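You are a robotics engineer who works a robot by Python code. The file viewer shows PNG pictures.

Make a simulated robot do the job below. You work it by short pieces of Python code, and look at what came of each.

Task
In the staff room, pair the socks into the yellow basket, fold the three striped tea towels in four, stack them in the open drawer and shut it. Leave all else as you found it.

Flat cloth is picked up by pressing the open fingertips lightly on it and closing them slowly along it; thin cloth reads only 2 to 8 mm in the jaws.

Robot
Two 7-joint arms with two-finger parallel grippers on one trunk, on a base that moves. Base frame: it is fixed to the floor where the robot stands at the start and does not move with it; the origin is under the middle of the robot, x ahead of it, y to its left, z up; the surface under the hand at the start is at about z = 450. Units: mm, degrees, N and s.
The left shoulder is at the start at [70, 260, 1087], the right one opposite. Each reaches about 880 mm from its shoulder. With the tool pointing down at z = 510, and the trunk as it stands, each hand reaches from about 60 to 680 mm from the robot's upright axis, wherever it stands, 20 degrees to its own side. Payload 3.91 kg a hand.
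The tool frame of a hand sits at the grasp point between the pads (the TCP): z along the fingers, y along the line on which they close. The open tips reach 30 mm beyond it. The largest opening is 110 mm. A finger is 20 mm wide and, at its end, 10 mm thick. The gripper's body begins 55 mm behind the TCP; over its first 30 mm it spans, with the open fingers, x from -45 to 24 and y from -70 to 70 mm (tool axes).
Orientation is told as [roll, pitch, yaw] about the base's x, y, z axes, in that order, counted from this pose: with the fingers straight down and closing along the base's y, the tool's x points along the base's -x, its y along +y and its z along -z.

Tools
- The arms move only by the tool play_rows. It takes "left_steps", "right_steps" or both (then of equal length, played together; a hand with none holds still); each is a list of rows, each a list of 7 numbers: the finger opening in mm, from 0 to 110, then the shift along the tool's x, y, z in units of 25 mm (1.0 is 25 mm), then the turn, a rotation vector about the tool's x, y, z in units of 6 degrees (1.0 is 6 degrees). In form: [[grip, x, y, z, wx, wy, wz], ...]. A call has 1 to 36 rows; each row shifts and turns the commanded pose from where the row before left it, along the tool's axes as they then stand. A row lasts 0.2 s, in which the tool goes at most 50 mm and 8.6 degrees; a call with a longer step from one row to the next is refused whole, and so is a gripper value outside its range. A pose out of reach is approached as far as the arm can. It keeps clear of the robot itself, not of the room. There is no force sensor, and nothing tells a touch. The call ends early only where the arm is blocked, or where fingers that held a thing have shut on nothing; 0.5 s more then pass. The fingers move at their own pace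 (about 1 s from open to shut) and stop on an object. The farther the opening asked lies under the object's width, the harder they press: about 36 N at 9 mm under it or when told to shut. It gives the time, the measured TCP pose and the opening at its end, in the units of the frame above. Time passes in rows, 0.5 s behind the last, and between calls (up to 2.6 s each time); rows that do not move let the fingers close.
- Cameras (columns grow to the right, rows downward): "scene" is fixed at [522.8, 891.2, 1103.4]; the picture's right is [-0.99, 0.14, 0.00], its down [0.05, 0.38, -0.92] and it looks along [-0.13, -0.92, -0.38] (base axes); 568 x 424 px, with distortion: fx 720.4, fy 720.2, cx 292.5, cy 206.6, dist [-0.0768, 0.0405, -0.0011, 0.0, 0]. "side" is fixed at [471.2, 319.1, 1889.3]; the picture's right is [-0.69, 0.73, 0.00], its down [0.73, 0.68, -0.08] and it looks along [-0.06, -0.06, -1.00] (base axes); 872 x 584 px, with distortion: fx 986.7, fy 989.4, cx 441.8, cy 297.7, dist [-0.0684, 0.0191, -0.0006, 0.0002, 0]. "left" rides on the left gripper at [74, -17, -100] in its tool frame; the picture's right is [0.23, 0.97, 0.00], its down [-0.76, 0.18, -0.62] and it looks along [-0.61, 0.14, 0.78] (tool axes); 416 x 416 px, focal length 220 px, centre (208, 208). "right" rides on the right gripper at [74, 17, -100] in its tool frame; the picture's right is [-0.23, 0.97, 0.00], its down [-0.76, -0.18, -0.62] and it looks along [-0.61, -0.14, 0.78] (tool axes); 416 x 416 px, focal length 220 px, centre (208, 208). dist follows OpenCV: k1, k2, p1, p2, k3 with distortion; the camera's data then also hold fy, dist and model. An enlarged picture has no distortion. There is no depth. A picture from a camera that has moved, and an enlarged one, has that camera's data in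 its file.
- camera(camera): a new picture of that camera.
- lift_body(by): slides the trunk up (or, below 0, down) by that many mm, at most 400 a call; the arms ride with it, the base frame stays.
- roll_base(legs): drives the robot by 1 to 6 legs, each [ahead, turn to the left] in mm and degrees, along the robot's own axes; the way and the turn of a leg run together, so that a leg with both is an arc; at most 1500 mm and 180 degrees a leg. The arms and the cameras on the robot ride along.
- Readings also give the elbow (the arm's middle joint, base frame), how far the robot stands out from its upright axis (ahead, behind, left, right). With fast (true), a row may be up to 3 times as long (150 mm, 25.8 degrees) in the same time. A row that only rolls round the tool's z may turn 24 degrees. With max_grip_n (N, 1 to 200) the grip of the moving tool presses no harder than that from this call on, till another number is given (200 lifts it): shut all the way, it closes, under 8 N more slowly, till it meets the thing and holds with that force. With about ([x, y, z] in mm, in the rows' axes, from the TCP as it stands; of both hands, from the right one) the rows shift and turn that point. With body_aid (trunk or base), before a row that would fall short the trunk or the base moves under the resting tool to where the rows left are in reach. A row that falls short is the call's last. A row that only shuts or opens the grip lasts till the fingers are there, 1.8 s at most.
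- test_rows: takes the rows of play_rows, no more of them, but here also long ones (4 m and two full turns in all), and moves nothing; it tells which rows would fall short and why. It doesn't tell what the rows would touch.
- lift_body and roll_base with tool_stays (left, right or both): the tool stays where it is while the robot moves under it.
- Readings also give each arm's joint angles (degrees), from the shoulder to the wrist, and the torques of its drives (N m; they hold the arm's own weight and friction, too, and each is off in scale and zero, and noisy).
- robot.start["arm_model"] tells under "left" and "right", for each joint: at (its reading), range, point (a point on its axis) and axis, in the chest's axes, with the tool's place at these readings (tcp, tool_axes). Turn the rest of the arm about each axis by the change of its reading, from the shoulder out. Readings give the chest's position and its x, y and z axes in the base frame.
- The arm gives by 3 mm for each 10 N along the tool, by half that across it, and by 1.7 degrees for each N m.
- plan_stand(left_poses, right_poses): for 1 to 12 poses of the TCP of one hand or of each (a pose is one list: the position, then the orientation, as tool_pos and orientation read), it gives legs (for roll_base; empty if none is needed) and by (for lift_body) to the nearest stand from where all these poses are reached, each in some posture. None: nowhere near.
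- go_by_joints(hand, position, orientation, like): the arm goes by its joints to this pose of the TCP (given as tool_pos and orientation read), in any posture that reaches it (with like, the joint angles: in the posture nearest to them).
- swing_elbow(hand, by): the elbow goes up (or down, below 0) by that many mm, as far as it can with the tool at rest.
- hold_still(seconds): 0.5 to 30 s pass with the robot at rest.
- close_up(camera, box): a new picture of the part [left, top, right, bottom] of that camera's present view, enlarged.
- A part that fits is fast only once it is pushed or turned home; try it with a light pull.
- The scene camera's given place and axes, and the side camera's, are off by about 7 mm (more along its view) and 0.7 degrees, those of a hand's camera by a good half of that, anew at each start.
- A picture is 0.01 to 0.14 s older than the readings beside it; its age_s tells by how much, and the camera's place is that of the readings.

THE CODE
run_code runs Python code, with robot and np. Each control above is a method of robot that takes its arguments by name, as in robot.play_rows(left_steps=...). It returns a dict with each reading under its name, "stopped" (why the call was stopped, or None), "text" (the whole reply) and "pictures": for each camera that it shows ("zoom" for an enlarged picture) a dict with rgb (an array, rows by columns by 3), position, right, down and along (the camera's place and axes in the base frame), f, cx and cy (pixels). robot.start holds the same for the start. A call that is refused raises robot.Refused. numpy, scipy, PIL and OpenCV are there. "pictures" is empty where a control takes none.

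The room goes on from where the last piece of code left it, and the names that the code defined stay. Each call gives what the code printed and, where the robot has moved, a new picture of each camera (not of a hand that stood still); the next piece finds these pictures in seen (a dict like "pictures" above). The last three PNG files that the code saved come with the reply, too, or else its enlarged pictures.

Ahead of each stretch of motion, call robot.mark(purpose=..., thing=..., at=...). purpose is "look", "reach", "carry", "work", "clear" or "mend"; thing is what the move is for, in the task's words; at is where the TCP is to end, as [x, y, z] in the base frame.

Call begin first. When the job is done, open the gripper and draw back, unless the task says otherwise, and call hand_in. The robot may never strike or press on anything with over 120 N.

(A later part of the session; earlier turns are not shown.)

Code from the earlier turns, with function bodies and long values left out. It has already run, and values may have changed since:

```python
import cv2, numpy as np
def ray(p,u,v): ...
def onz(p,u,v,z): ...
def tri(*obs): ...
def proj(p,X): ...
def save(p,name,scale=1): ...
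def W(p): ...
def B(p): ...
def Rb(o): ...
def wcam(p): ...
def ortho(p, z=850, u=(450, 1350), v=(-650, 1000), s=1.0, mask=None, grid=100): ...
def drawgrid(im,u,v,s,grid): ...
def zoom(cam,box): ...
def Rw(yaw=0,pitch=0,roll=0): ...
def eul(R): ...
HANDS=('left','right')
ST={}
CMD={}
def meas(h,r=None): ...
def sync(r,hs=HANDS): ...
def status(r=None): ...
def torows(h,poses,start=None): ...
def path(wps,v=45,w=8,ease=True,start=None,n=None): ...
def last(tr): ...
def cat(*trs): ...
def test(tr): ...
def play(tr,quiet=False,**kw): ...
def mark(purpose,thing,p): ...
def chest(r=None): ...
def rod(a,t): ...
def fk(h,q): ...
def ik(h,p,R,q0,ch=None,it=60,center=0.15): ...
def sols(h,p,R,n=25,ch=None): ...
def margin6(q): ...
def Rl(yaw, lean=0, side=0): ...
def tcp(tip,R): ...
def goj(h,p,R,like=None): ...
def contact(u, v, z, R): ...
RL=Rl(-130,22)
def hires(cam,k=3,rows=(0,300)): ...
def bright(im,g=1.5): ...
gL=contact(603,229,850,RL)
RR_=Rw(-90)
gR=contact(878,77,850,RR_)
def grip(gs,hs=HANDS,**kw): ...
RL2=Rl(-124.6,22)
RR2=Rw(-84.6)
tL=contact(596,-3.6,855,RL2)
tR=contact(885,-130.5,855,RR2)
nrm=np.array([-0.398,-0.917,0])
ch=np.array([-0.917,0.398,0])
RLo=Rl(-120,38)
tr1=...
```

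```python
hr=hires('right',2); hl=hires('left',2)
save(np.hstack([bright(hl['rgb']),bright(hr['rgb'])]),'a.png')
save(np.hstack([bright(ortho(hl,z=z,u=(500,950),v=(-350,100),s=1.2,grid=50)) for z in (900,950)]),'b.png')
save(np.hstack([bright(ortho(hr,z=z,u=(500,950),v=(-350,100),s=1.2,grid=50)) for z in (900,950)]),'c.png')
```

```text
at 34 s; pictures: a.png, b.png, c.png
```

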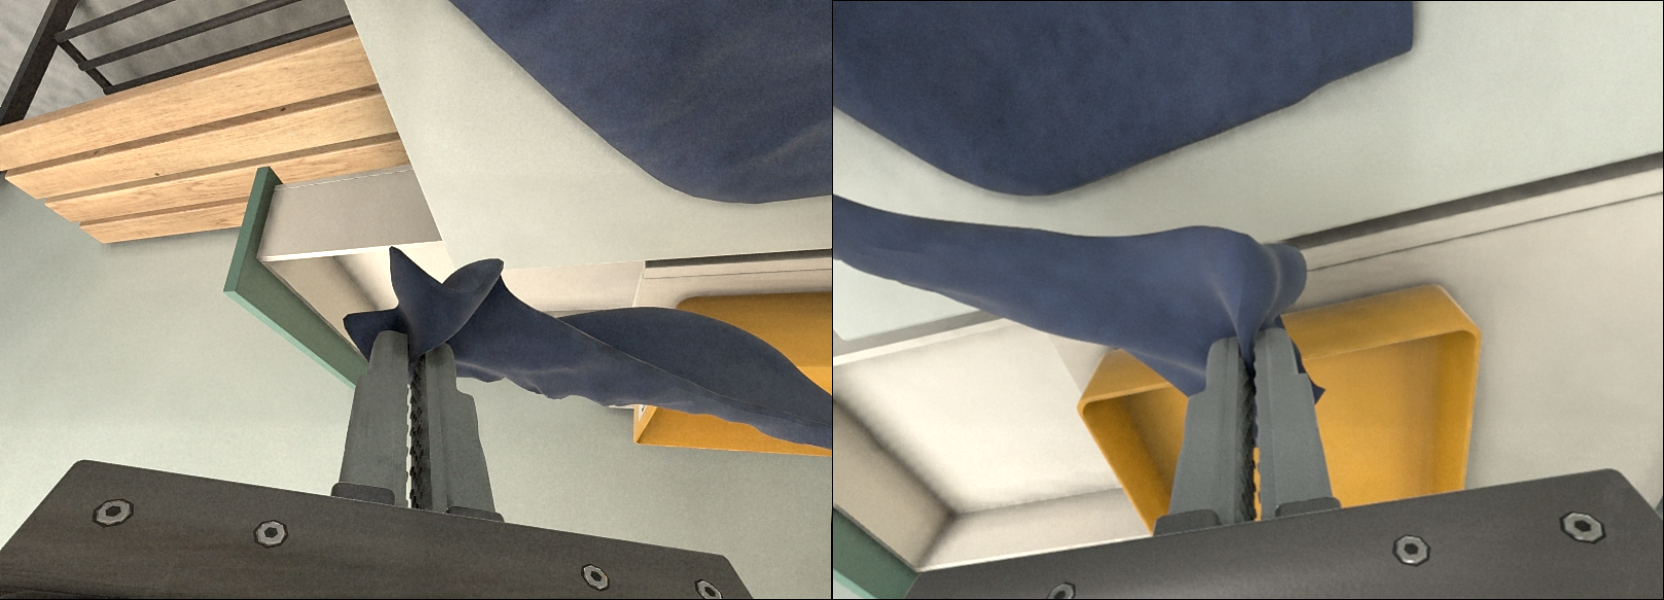

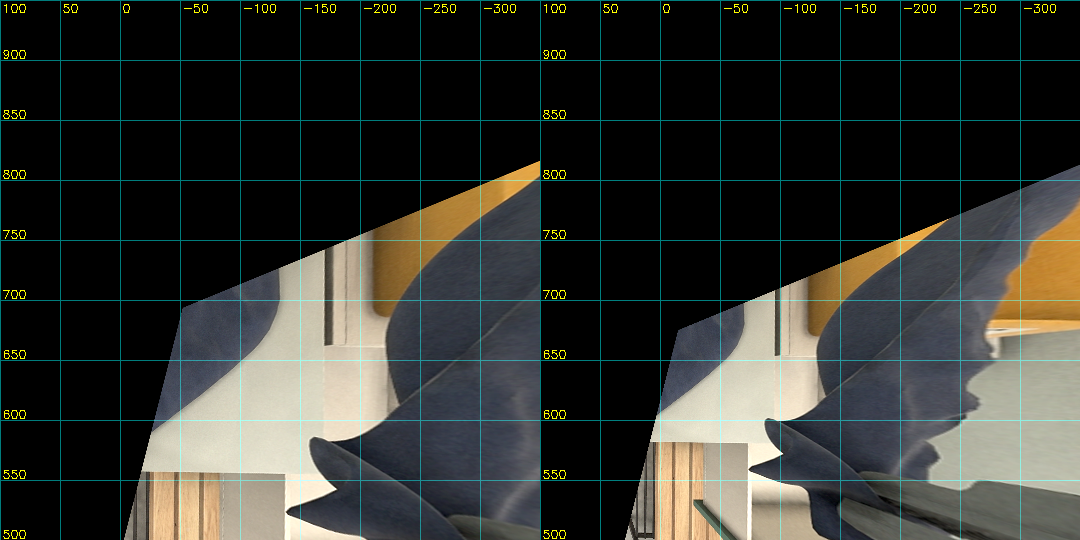

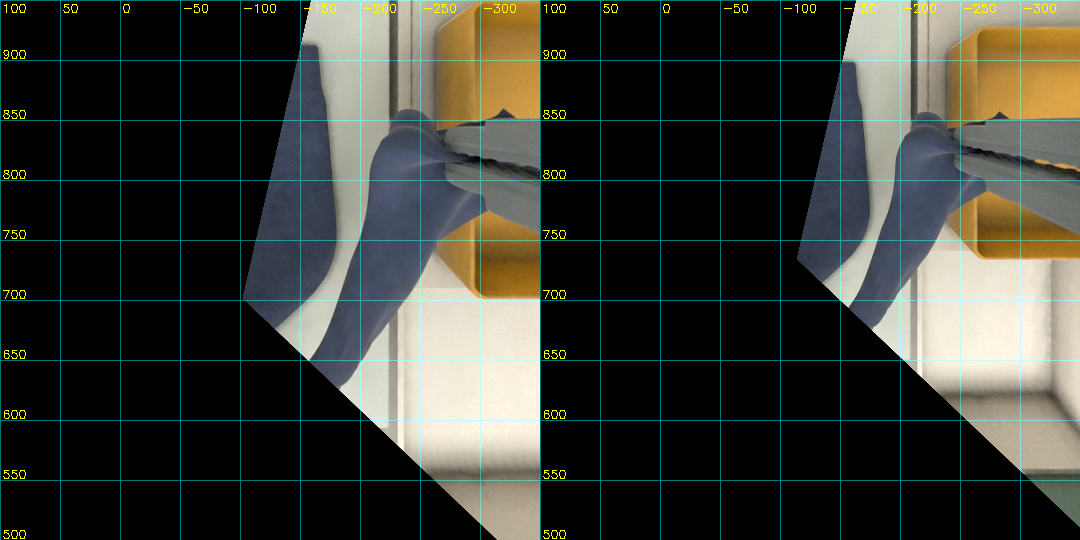

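```python
dL=RL2[:,1]*np.sign(RL2[0,1]); dR=-RR2[:,1]*np.sign(RR2[0,1]); print(dL*20,dR*20)
iL=tL+dL*17; iR=tR+dR*17; up=np.array([0,0,1.])
tr=path({'left':[(iL+nrm*55+up*100,Rl(-121,34)),(iL+nrm*42+up*70,Rl(-122,30)),(iL+nrm*14+up*32,Rl(-124,24)),(iL,RL2)],
         'right':[(iR+nrm*110+up*100,Rw(-89)),(iR+nrm*80+up*70,Rw(-88)),(iR+nrm*25+up*32,Rw(-86)),(iR,RR2)]},v=[22,20,18,10])
t=test(tr)
if 'every row' in t['text']:
    mark('carry','sock onto its mate',iR); play(tr)
```

```text
[ 16.5 -11.4   0. ] [-19.9  -1.9  -0. ]
TEST n=13: every row is in reach
left pos [616.4  -4.4 887. ] ypr [-124.4  -22.2   -0.2] gap 3.8 err [ 0.  -0.4  0.4] q [59.7, -12.4, -112.3, 90.7, -53.0, -20.4, 61.3]
right pos [ 868.4 -132.2  886. ] ypr [-84.7   0.    0.1] gap 3.8 err [ 0.3 -0.1  1. ] q [79.0, 30.2, -123.9, 90.1, -50.5, -9.7, -126.2]
t 36.6 stopped None
at 37 s; pictures: scene, right, left, side
```

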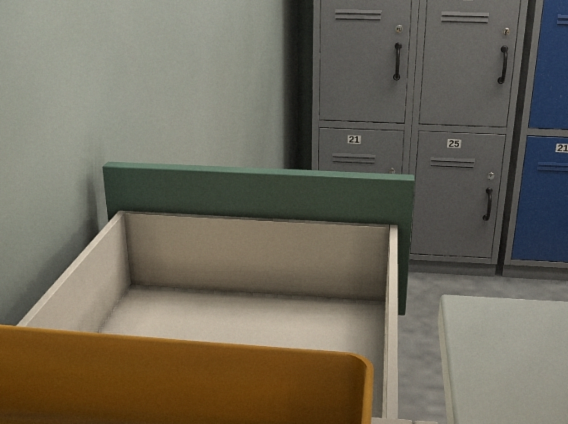

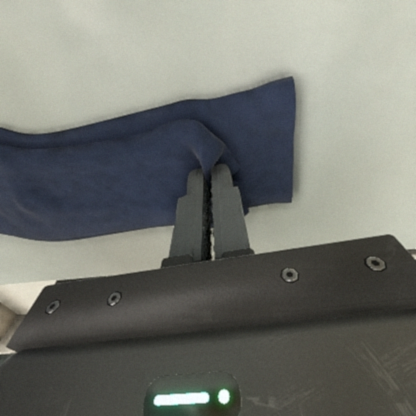

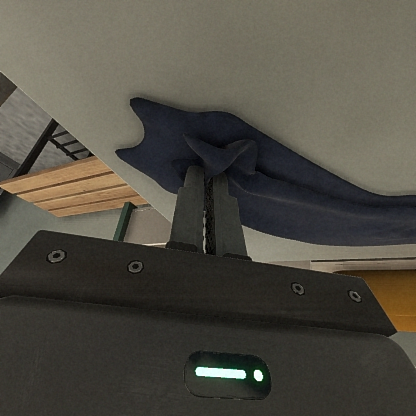

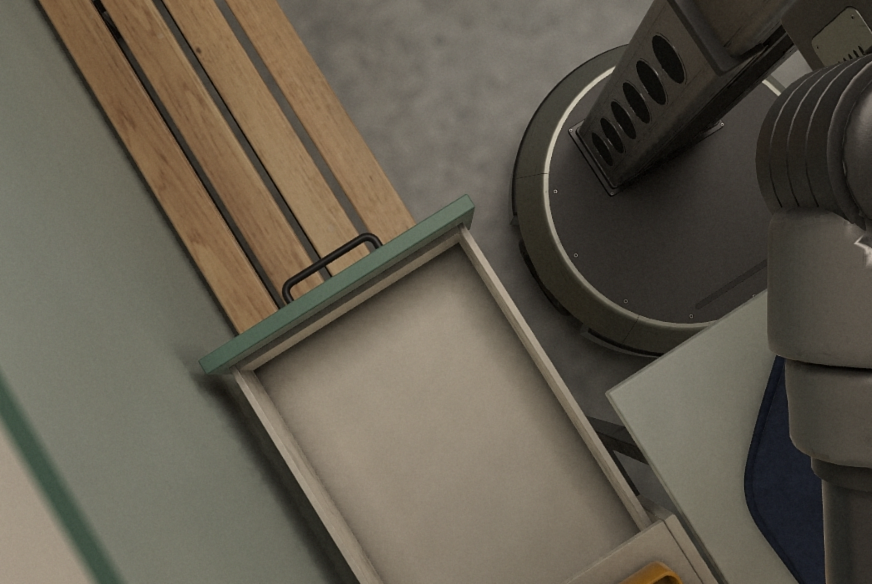

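```python
mark('clear','sock',tR+[0,0,70])
tr={'left':[(iL+(tL-iL)*f,RL2,g) for f,g in ((0.1,14),(0.3,24),(0.6,34),(0.85,44),(1,44),(1,44))],
    'right':[(iR+(tR-iR)*f,RR2,g) for f,g in ((0.1,14),(0.3,24),(0.6,34),(0.85,44),(1,44),(1,44))]}
tr2=path({'left':[(tL+[0,20,70],RL2,44)],'right':[(tR+[0,0,70],RR2,44)]},v=25,start=last(tr))
play(cat(tr,tr2))
hr=hires('right',2); hl=hires('left',2)
save(np.hstack([bright(hl['rgb']),bright(hr['rgb'])]),'a.png')
save(np.hstack([bright(ortho(h,z=857,u=(520,970),v=(-300,150),s=1.6,grid=50)) for h in (hl,hr)]),'b.png')
```

```text
left pos [602.2  25.5 956.4] ypr [-124.3  -22.2   -0.2] gap 44.4 err [-0.2 -0.1 -0.2] q [66.2, -9.9, -107.7, 107.7, -60.7, -22.5, 75.7]
right pos [ 885.  -130.9  955.5] ypr [-84.6   0.    0.2] gap 43.8 err [-0.  -0.4  0.5] q [86.8, 32.0, -121.4, 95.7, -57.2, -6.0, -122.8]
t 39.1 stopped None
at 39 s; pictures: scene, right, left, side, a.png, b.png
```

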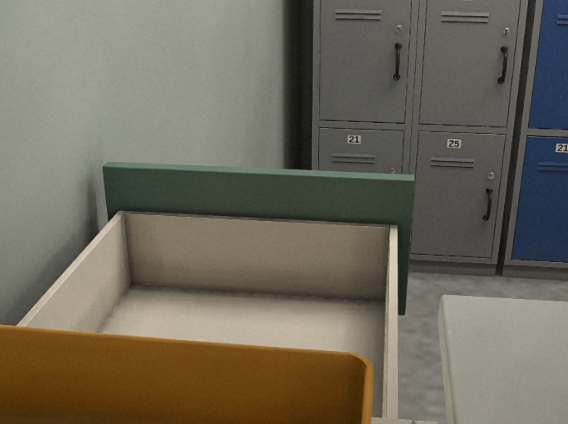

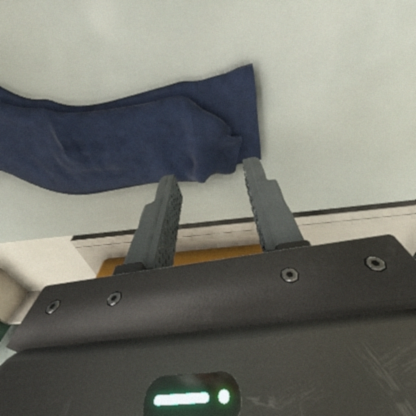

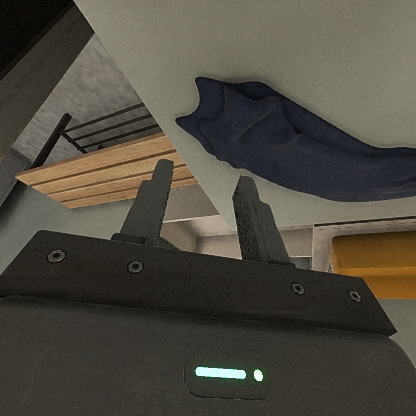

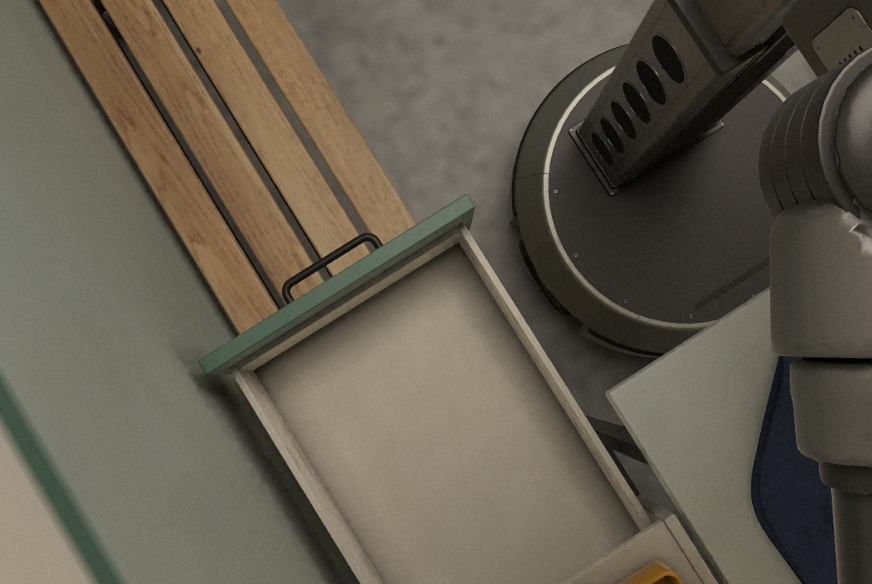

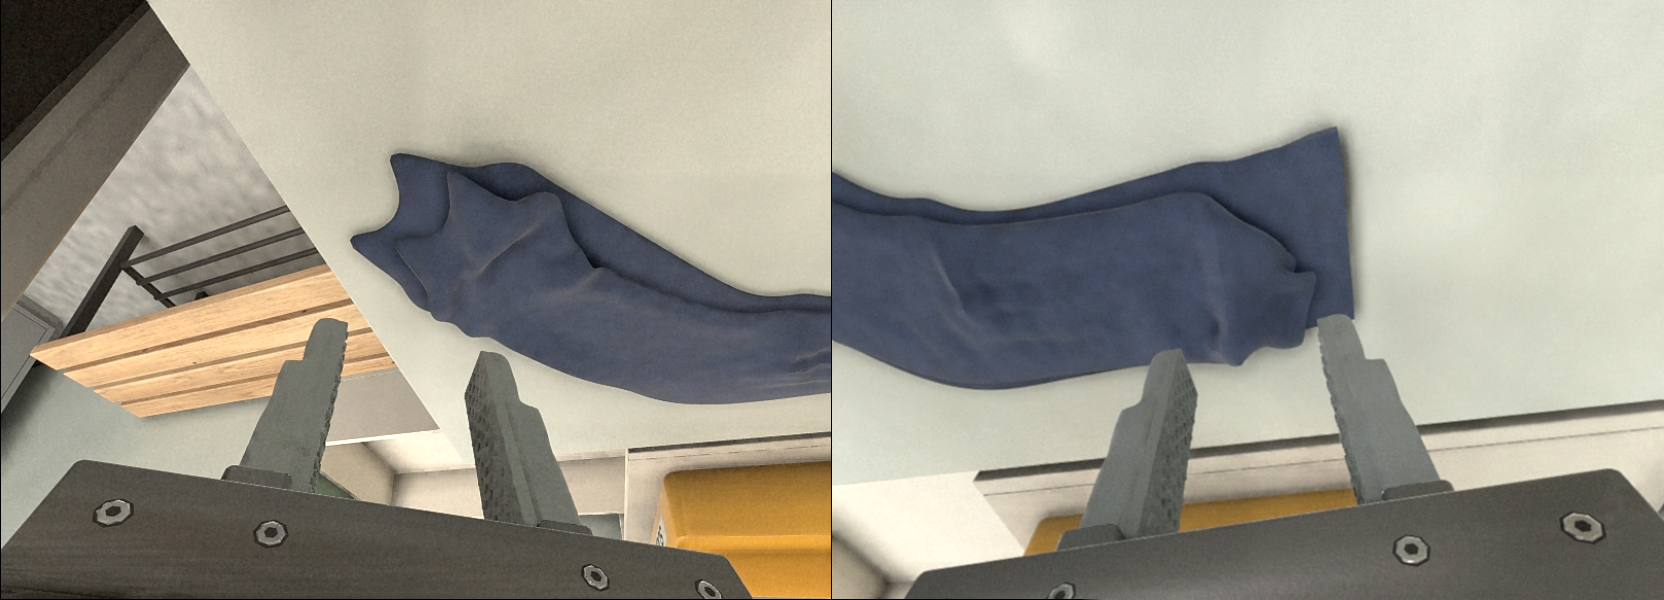

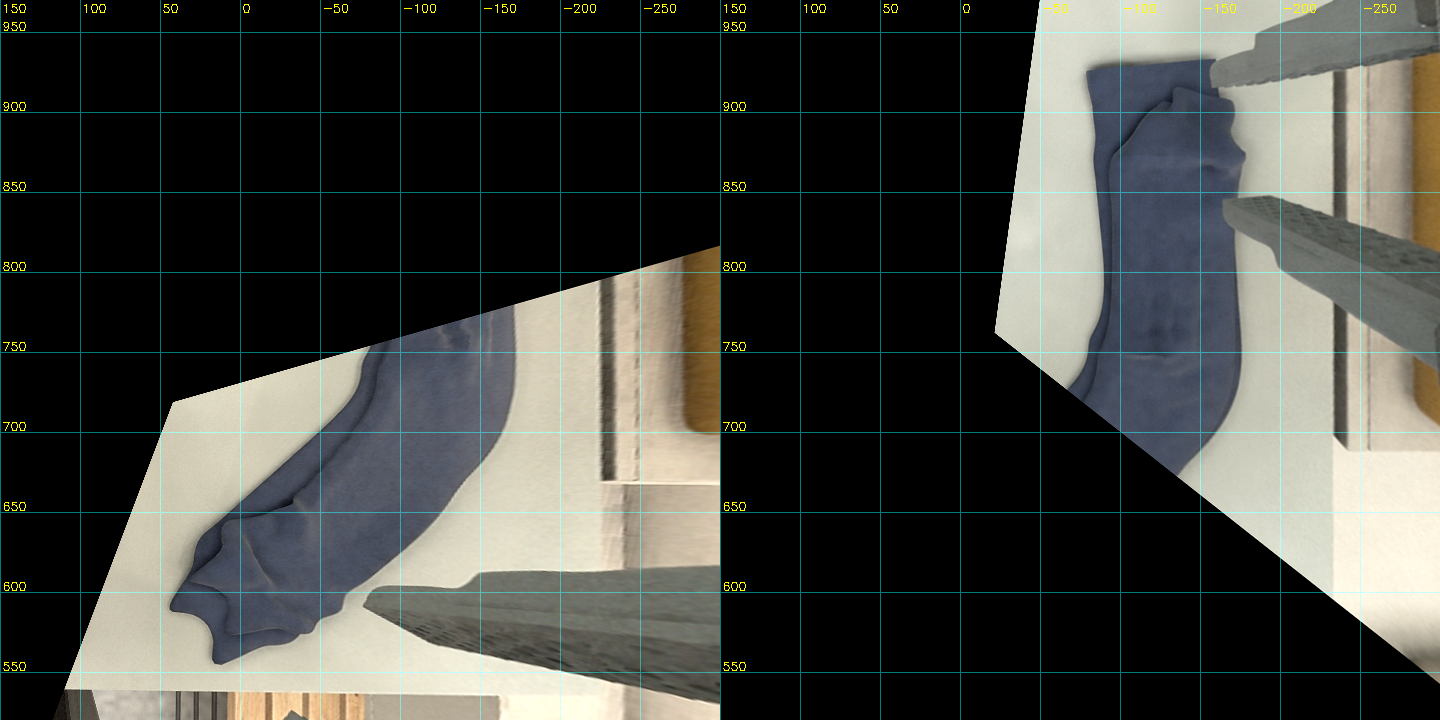

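```python
Rh=Rw(-113); gh=contact(725,-117,851,Rh)
RV=Rl(-195,-42); pV=np.array([770,330,1180.])
tr=path({'left':[([650,130,1010],Rl(-145,8),60),([720,260,1110],Rl(-175,-22),60),(pV,RV,60)],
         'right':[([850,-128,958],Rw(-92),52),([760,-120,940],Rw(-108),52),(gh+[0,0,22],Rh,52)]})
tr2=path({'left':[(pV,RV,60)],'right':[(gh,Rh,52)]},v=8,start=last(tr))
tr=cat(tr,tr2); t=test(tr)
if 'every row' in t['text']:
    mark('reach','pair of socks (heels)',gh); play(tr)
    mark('work','pair of socks (pinch)',gh); grip([36,18,0],['right'])
```

```text
TEST n=17: left hand would fall short: row 8, 9, 10, 11, 12, 13 (row 8: the arm would meet the robot's body; short by 5.0 mm and 1.0 degrees; the last pose is in reach with the trunk moved by -300.0 mm; with body_aid the robot looks for a place from which the rows are in reach)
at 39 s; pictures: scene, side
```

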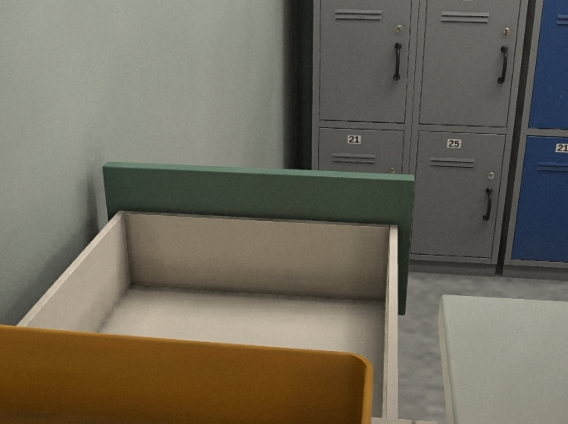

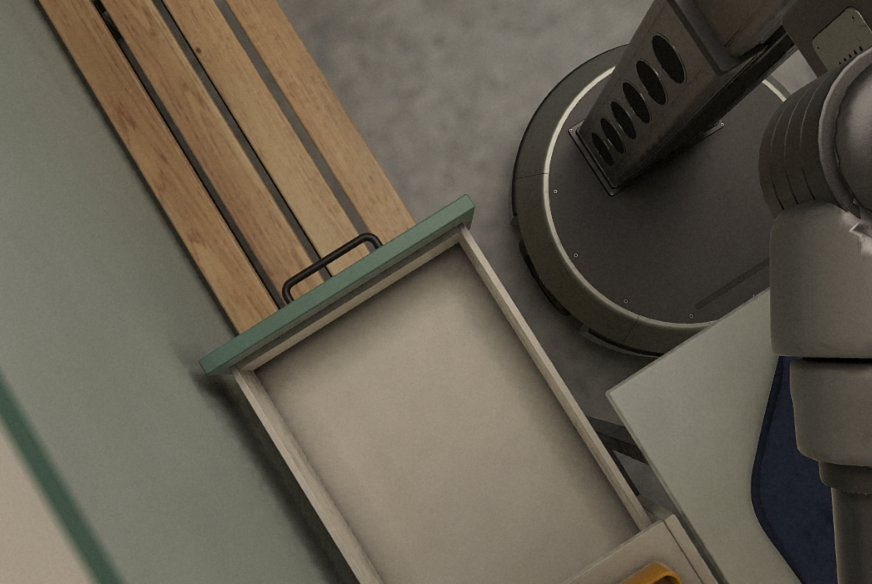

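```python
RV=Rl(-195,-28); pV=np.array([900,300,1150.])
tr=path({'left':[([690,120,1000],Rl(-145,12),60),([820,230,1090],Rl(-175,-12),60),(pV,RV,60)],
         'right':[([850,-128,958],Rw(-92),52),([760,-120,940],Rw(-108),52),(gh+[0,0,22],Rh,52)]})
tr2=path({'left':[(pV,RV,60)],'right':[(gh,Rh,52)]},v=8,start=last(tr))
tr=cat(tr,tr2); t=test(tr)
if 'every row' in t['text']:
    mark('reach','pair of socks (heels)',gh); play(tr)
    mark('work','pair of socks (pinch)',gh); grip([36,18,0],['right'])
```

```text
TEST n=16: every row is in reach
left pos [ 898.8  302.2 1149.1] ypr [165.1  28.1   0. ] gap 60.2 err [-1.2  2.2 -0.9] q [105.6, 28.4, -111.5, 124.8, -65.6, -24.1, -11.3]
right pos [ 725.  -117.1  884. ] ypr [-112.9   -0.1    0.2] gap 51.8 err [ 0.  -0.1  3. ] q [72.3, 35.7, -123.3, 115.9, -54.8, -31.1, -82.7]
t 42.8 stopped None
left pos [ 898.8  302.3 1149.3] ypr [165.1  28.1   0. ] gap 60.2 err [-1.2  2.3 -0.7] q [105.7, 28.4, -111.5, 124.8, -65.6, -24.0, -11.2]
right pos [ 725.8 -116.6  884. ] ypr [-112.8    0.2    0.1] gap 6.3 err [0.8 0.4 3. ] q [72.3, 35.9, -123.1, 115.9, -54.5, -31.1, -83.1]
t 45.2 stopped None
at 45 s; pictures: scene, right, left, side
```

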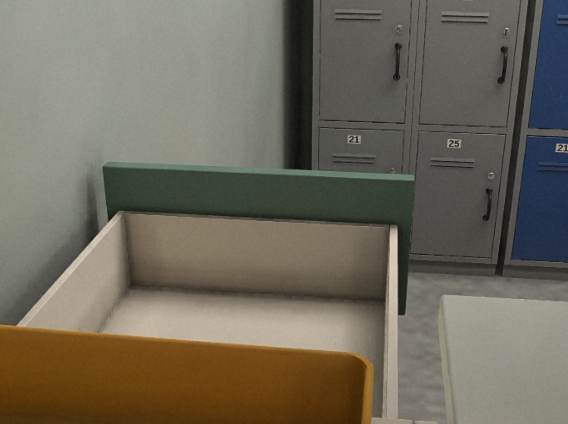

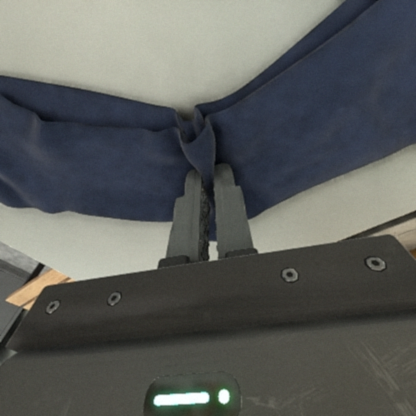

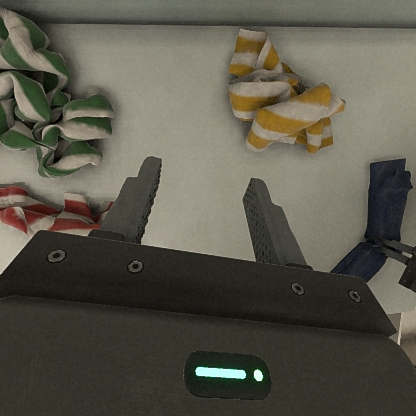

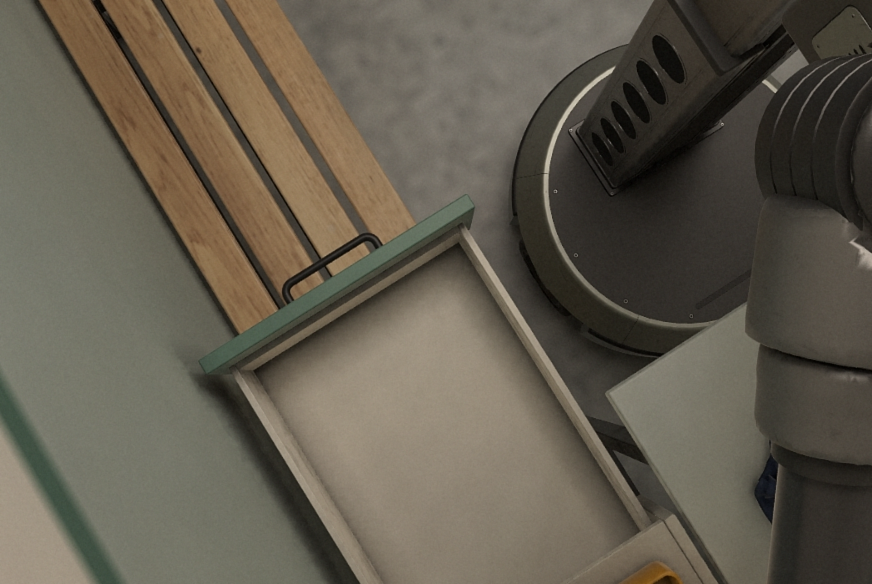

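```python
hl=hires('left',3); Y0=hl
Rb_=Rw(-136)
tr=path({'right':[(gh+[5,0,120],Rh),(gh+[15,-30,250],Rw(-120)),([745,-230,1165],Rw(-130)),([752,-345,1150],Rb_)]},v=35)
t=test(tr)
if 'every row' in t['text']:
    mark('carry','pair of socks to the yellow basket',[752,-345,1150]); play(tr)
    z=zoom('left',[276,130,416,270]); save(bright(z['rgb']),'a.png',1.5)
```

```text
TEST n=15: every row is in reach
left pos [ 899.7  302.  1148.9] ypr [165.1  28.    0. ] gap 60.2 err [-0.3  2.  -1.1] q [105.5, 28.4, -111.6, 124.8, -65.6, -24.2, -11.3]
right pos [ 752.  -345.7 1149.6] ypr [-135.7    0.    -0.3] gap 6.3 err [ 0.  -0.7 -0.4] q [123.7, 75.6, -124.8, 122.9, -84.0, 5.8, -89.3]
t 48.7 stopped None
at 49 s; pictures: scene, right, side, a.png
```

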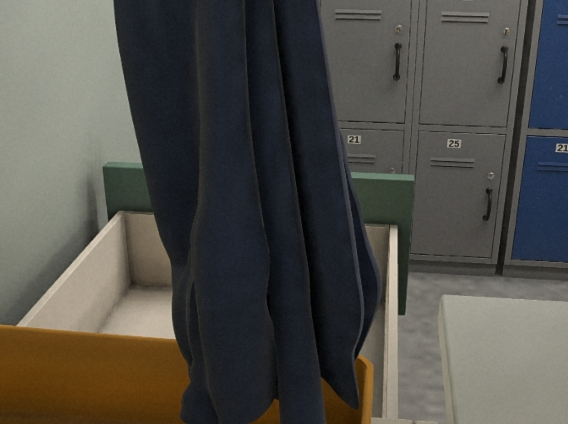

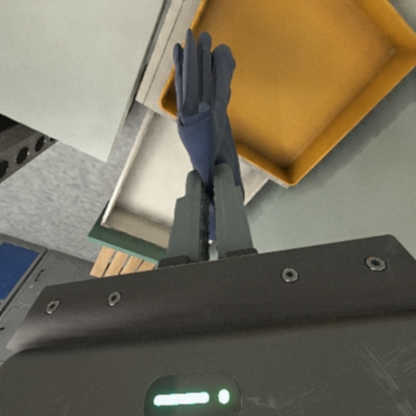

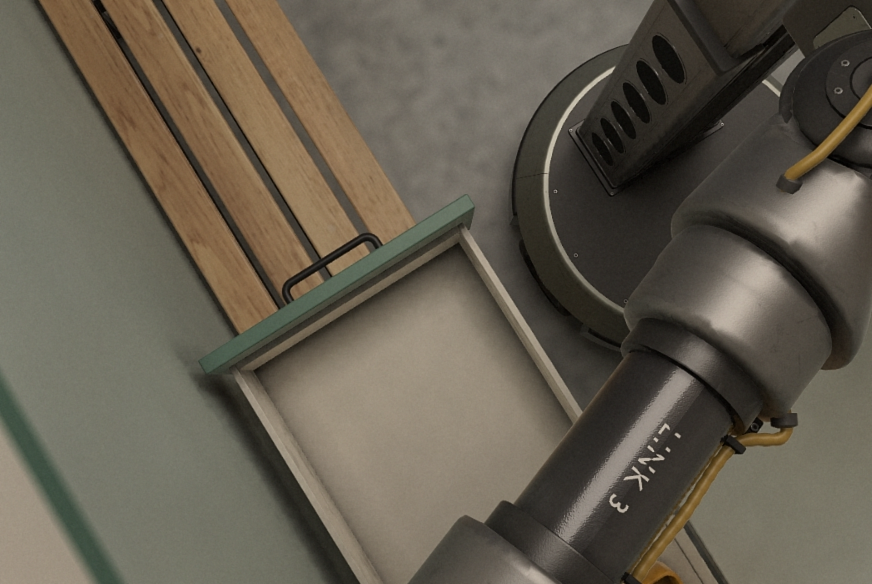

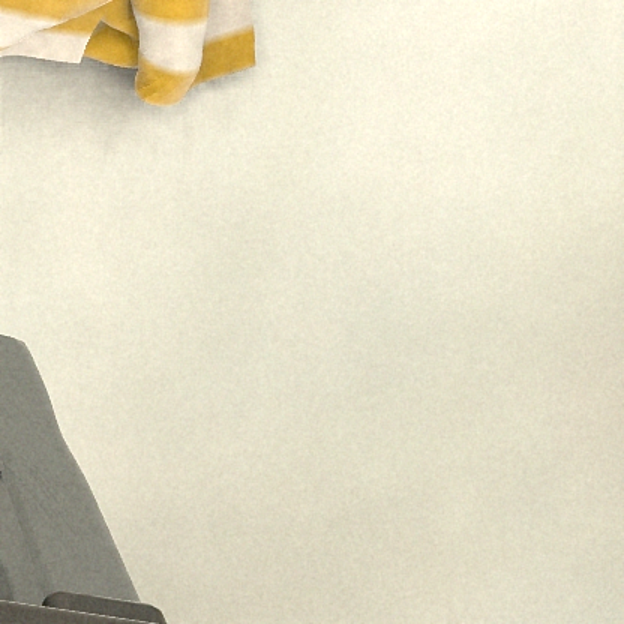

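```python
def wtri(*o):
    X,e=tri(*o); return W(X),e
hr=hires('right',3)
print(wtri((seen['scene'],355,408),(seen['right'],190,29)))
for z in (1000,950,915): print(z,[W(onz(seen['right'],u,v,z)) for u,v in ((190,29),(206,32),(224,44),(178,44),(245,200),(212,240))])
save(bright(hr['rgb']),'a.png'); save(bright(ortho(hr,z=901,u=(620,1000),v=(-620,-200),s=2,grid=50)),'b.png')
```

```text
(array([ 808.7, -285.8,  957.8]), [3.0, 3.0])
1000 [array([ 810. , -291.3, 1000. ]), array([ 815.5, -304.4, 1000. ]), array([ 816.7, -322.8, 1000. ]), array([ 795., -287., 1000.]), array([ 685.3, -446.4, 1000. ]), array([ 591.7, -449.7, 1000. ])]
950 [array([ 808.6, -288.3,  950. ]), array([ 815.3, -304. ,  950. ]), array([ 816.7, -326.1,  950. ]), array([ 790.6, -283.1,  950. ]), array([ 658.9, -474.4,  950. ]), array([ 546.6, -478.4,  950. ])]
915 [array([ 807.7, -286.1,  915. ]), array([ 815.1, -303.7,  915. ]), array([ 816.7, -328.3,  915. ]), array([ 787.6, -280.3,  915. ]), array([ 640.5, -494. ,  915. ]), array([ 515.1, -498.5,  915. ])]
at 51 s; pictures: a.png, b.png
```

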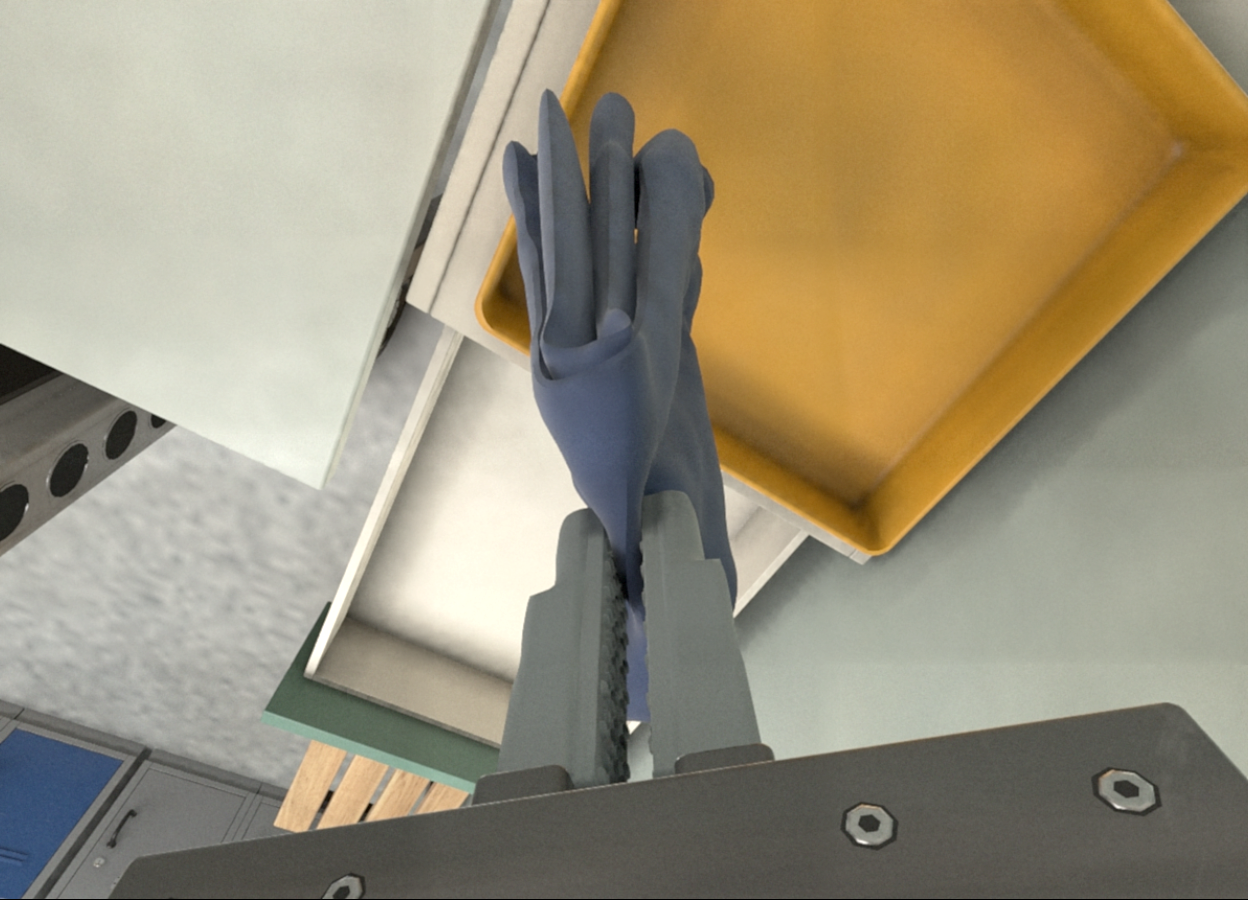

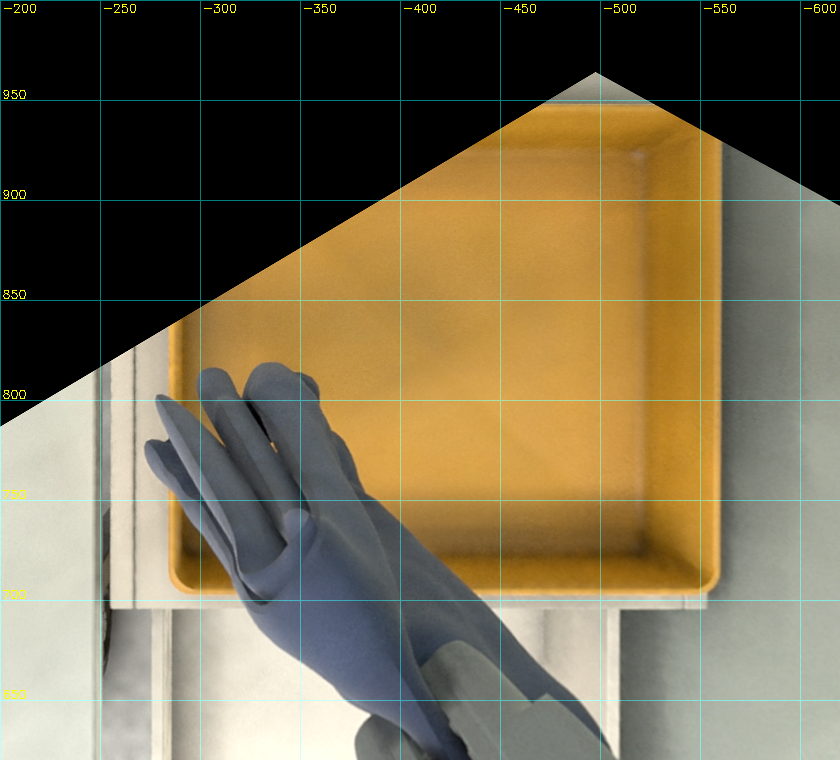

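```python
e=np.array([888,-485,900.])
tr=path({'right':[([758,-385,1135],Rb_),([768,-392,1085],Rb_),([800,-415,1020],Rb_),([850,-455,948],Rb_),(e,Rb_)]},v=[25,22,22,22,16])
t=test(tr)
if 'every row' in t['text']:
    mark('carry','pair of socks into the yellow basket',e); play(tr)
    mark('clear','pair of socks',[880,-440,1030])
    grip([34],['right'],quiet=True)
    play(path({'right':[(e+[0,0,50],Rb_,34),([880,-440,1030],Rw(-140),50)]},v=30))
    hr=hires('right',2); save(bright(hr['rgb']),'a.png'); save(bright(ortho(hr,z=865,u=(620,1000),v=(-620,-200),s=2,grid=50)),'b.png')
```

```text
TEST n=18: every row is in reach
left pos [ 899.2  301.9 1149.2] ypr [165.1  28.   -0.1] gap 60.2 err [-0.8  1.9 -0.8] q [105.5, 28.4, -111.6, 124.8, -65.6, -24.2, -11.3]
right pos [ 888.2 -484.8  900.1] ypr [-136.     0.    -0.2] gap 6.3 err [0.2 0.2 0.1] q [74.2, 48.8, -125.3, 44.5, -46.5, 23.2, -125.8]
t 55.2 stopped None
left pos [ 899.9  301.8 1148.8] ypr [165.1  28.   -0.1] gap 60.2 err [-0.1  1.8 -1.2] q [105.5, 28.4, -111.6, 124.8, -65.6, -24.2, -11.3]
right pos [ 880.7 -439.4 1029.8] ypr [-140.    -0.2    0.1] gap 50.4 err [ 0.7  0.6 -0.2] q [95.1, 60.3, -121.1, 74.4, -64.9, 9.1, -114.7]
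t 57.7 stopped None
at 58 s; pictures: scene, right, side, a.png, b.png
```

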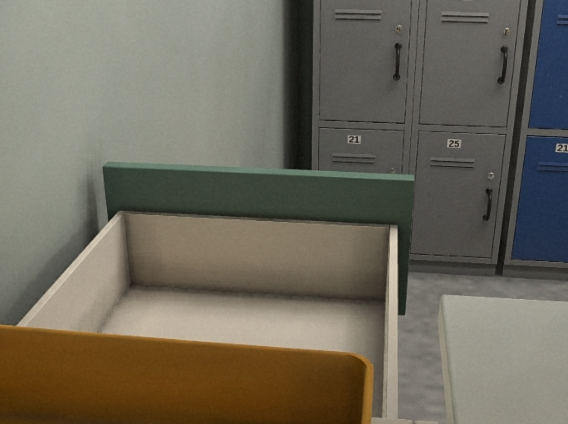

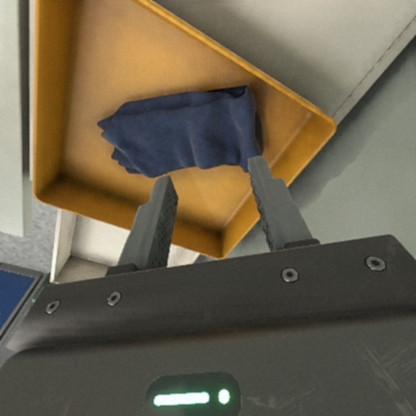

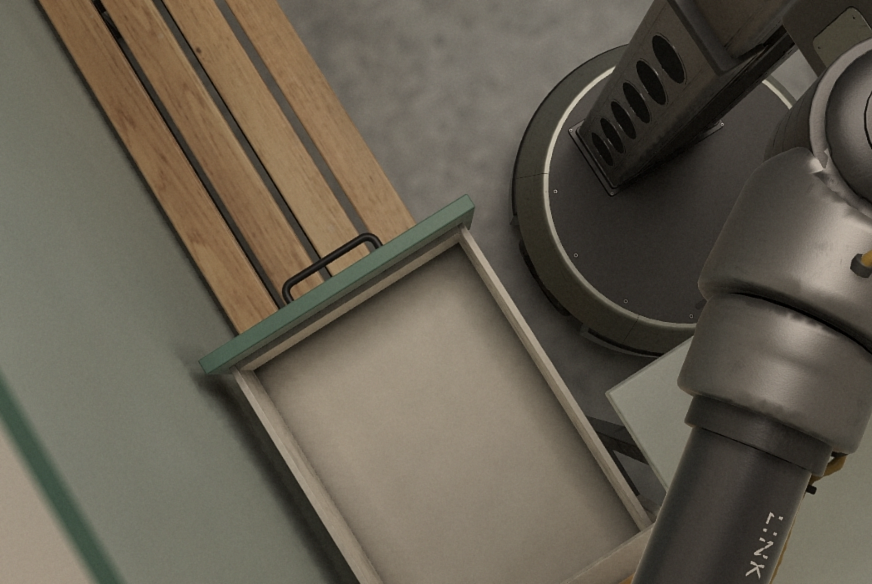

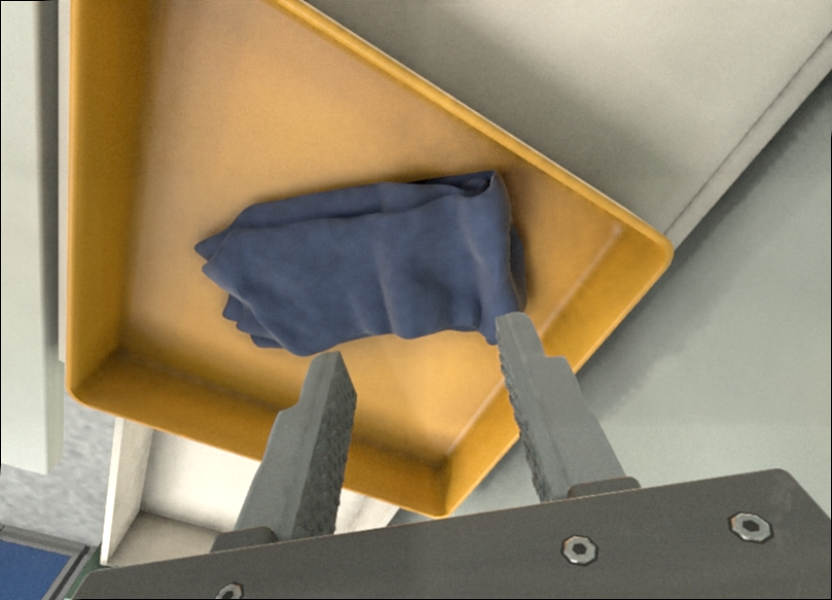

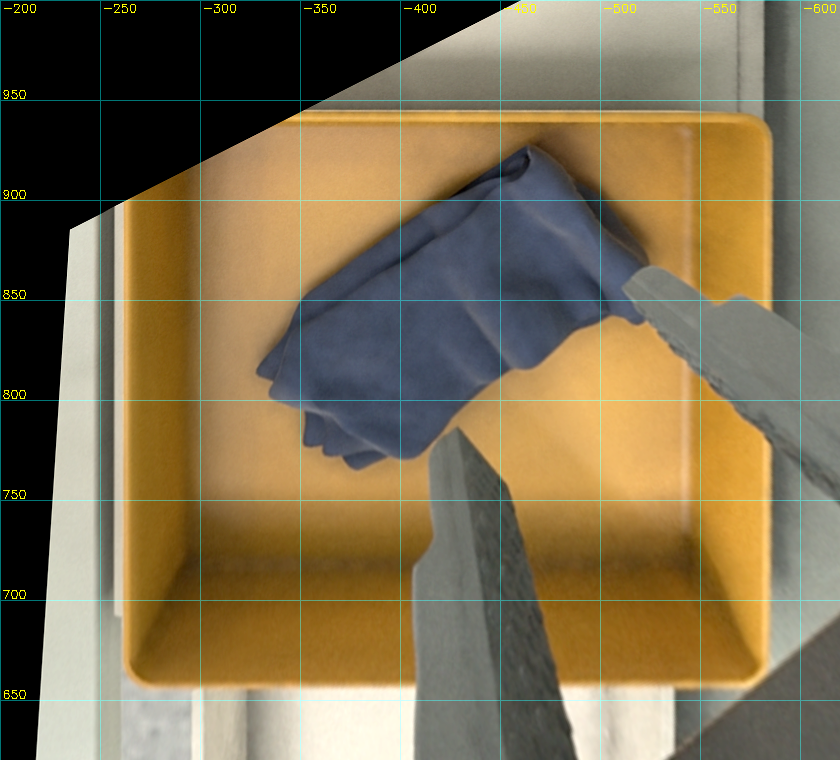

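```python
def hibox(cam,box,k=6):
    """enlarged picture of a box, k times the resolution, from tiles"""
    base=robot.camera(camera=cam)['pictures'][cam]
    x0,y0,x1,y1=[int(b) for b in box]; Wd=(x1-x0)*k; Hd=(y1-y0)*k
    acc=np.zeros((Hd,Wd,3),np.float32); wt=np.zeros((Hd,Wd),np.float32)
    big=dict(base); big['f']=base['f']*k; big['cx']=(base['cx']-x0)*k; big['cy']=(base['cy']-y0)*k
    uu,vv=np.meshgrid((np.arange(Wd)-big['cx'])/big['f'],(np.arange(Hd)-big['cy'])/big['f'])
    ts=int(np.ceil(416/k))+4
    def starts(a,b):
        a=max(0,a-1); b=min(416,b+1)
        if b-a<=ts: return [int(np.clip((a+b-ts)//2,0,416-ts))]
        n=int(np.ceil((b-a-ts)/(ts-10)))+1; return np.linspace(a,b-ts,n).astype(int)
    for y in starts(y0,y1):
        for x in starts(x0,x1):
            z=zoom(cam,[x,y,x+ts,y+ts])
            mx=(z['cx']+z['f']*uu).astype(np.float32); my=(z['cy']+z['f']*vv).astype(np.float32)
            im=cv2.remap(np.ascontiguousarray(z['rgb']),mx,my,cv2.INTER_LINEAR).astype(np.float32)
            w=np.clip(np.minimum(np.minimum(mx,415-mx),np.minimum(my,415-my)),0,25)
            ov=(w>3)&(wt>3)
            if ov.sum()>500: im*=np.median((acc[ov]/wt[ov][:,None]).mean(1)/np.maximum(im[ov].mean(1),1))
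            acc+=im*w[...,None]; wt+=w
    a=acc/np.maximum(wt,1e-3)[...,None]; big['rgb']=bright(a); big['tool']=meas(cam)
    return big
Y1=hibox('left',[205,10,365,170]); save(Y1,'a.png')
G1=hibox('left',[0,0,130,190]); save(G1,'b.png')
save(ortho(Y1,z=860,u=(900,1200),v=(-40,260),s=3,grid=50),'c.png')
```

```text
at 58 s; pictures: a.png, b.png, c.png
```

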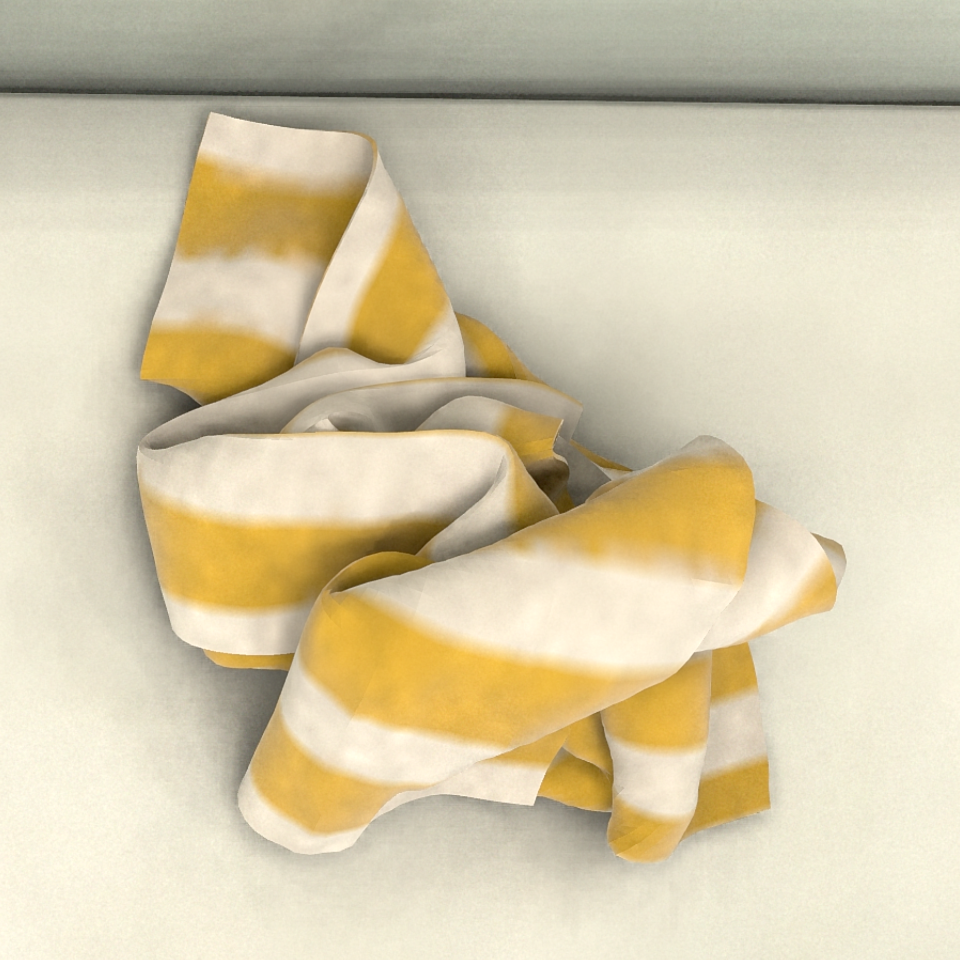

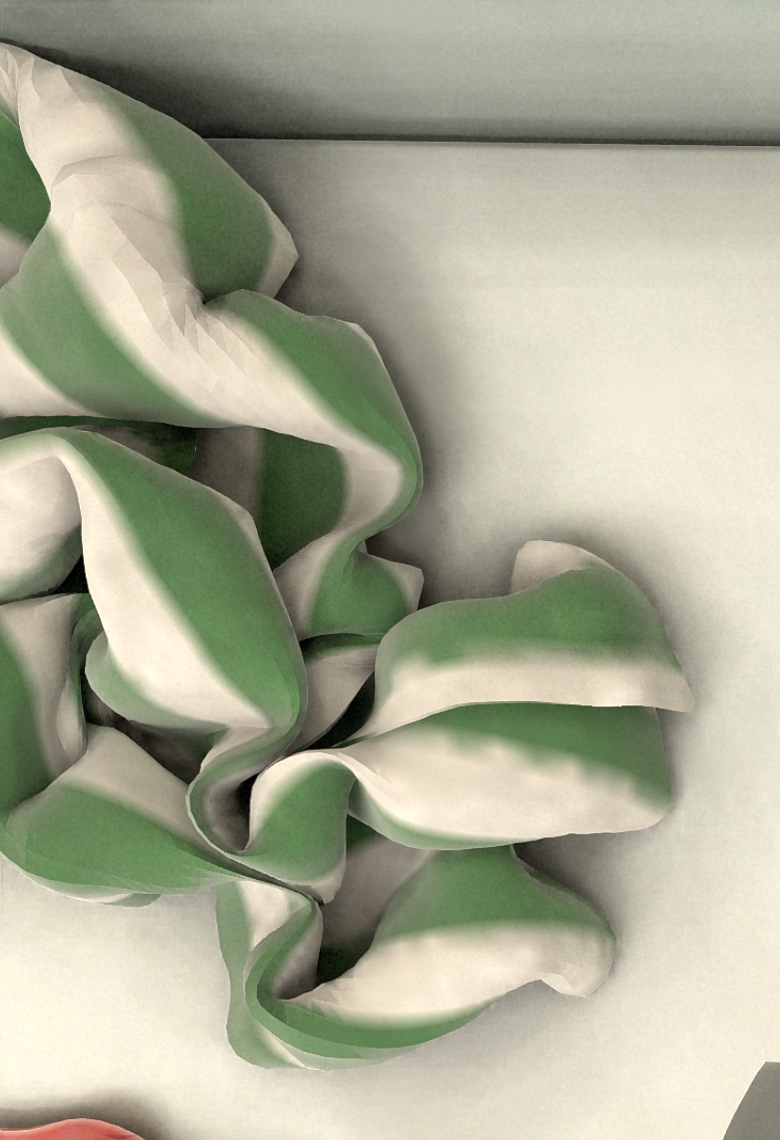

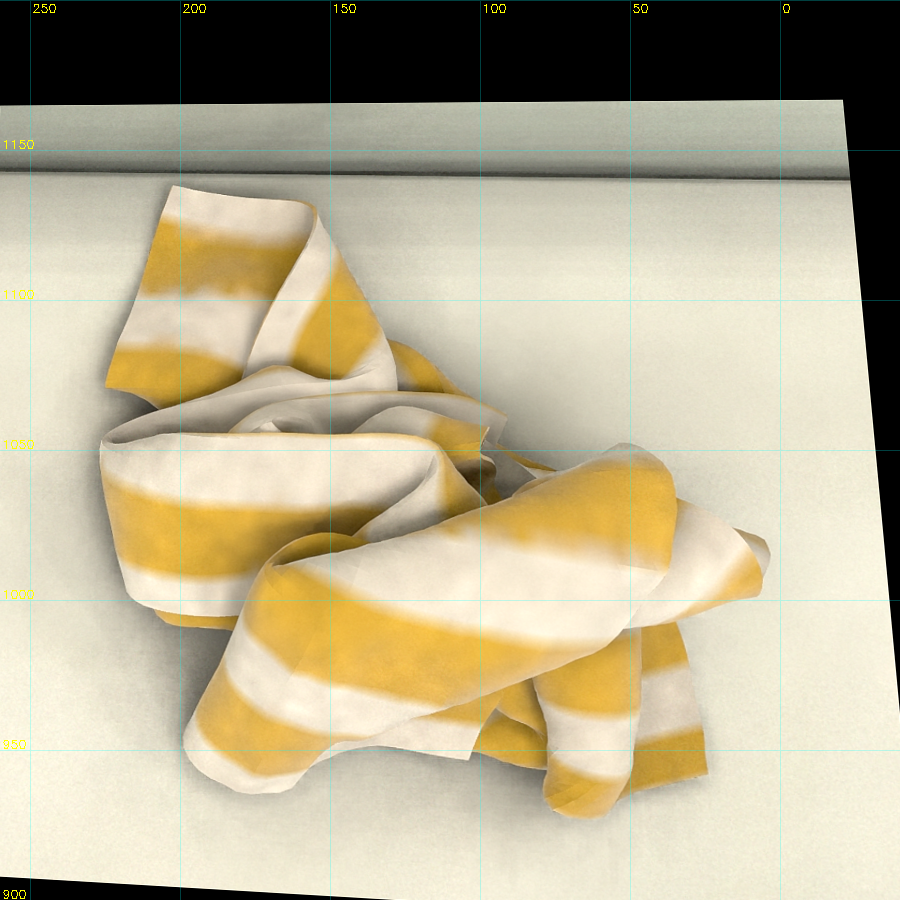

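```python
np.set_printoptions(precision=2,suppress=True,linewidth=150)
for h in HANDS:
    p=wcam(robot.camera(camera=h)['pictures'][h]); t,R=meas(h)
    print(h,R.T@(p['position']-t),R.T@p['right'],R.T@p['down'],R.T@p['along'])
def tippx(p,tool,gap):
    t,R=tool; X=[t+R@np.array([x,s*gap/2,30]) for s in (-1,1) for x in (10,-10)]
    return proj(wcam(p),X)[0]
fr=hibox('right',[130,130,310,230]); fl=hibox('left',[110,130,290,230])
ims=[]
for p,h in ((fl,'left'),(fr,'right')):
    uv=tippx(p,p['tool'],ST['r'][h+'_finger_gap']); print(uv)
    im=p['rgb'].copy()
    for u,v in uv: cv2.drawMarker(im,(int(round(u)),int(round(v))),(255,0,0),cv2.MARKER_CROSS,12,1)
    ims.append(im)
save(ims[0],'a.png'); save(ims[1],'b.png')
np.set_printoptions(precision=1,suppress=True,linewidth=150)
```

```text
left [  73.02  -16.51 -100.45] [ 0.23  0.97 -0.  ] [-0.76  0.18 -0.62] [-0.61  0.14  0.78]
right [ 73.22  17.29 -99.53] [-0.23  0.97 -0.  ] [-0.76 -0.18 -0.62] [-0.61 -0.14  0.78]
[[323.04 126.68]
 [304.5  287.84]
 [865.29 242.39]
 [806.37 386.  ]]
[[221.79 240.47]
 [278.79 385.31]
 [676.8  143.14]
 [699.8  302.64]]
at 58 s; pictures: a.png, b.png
```

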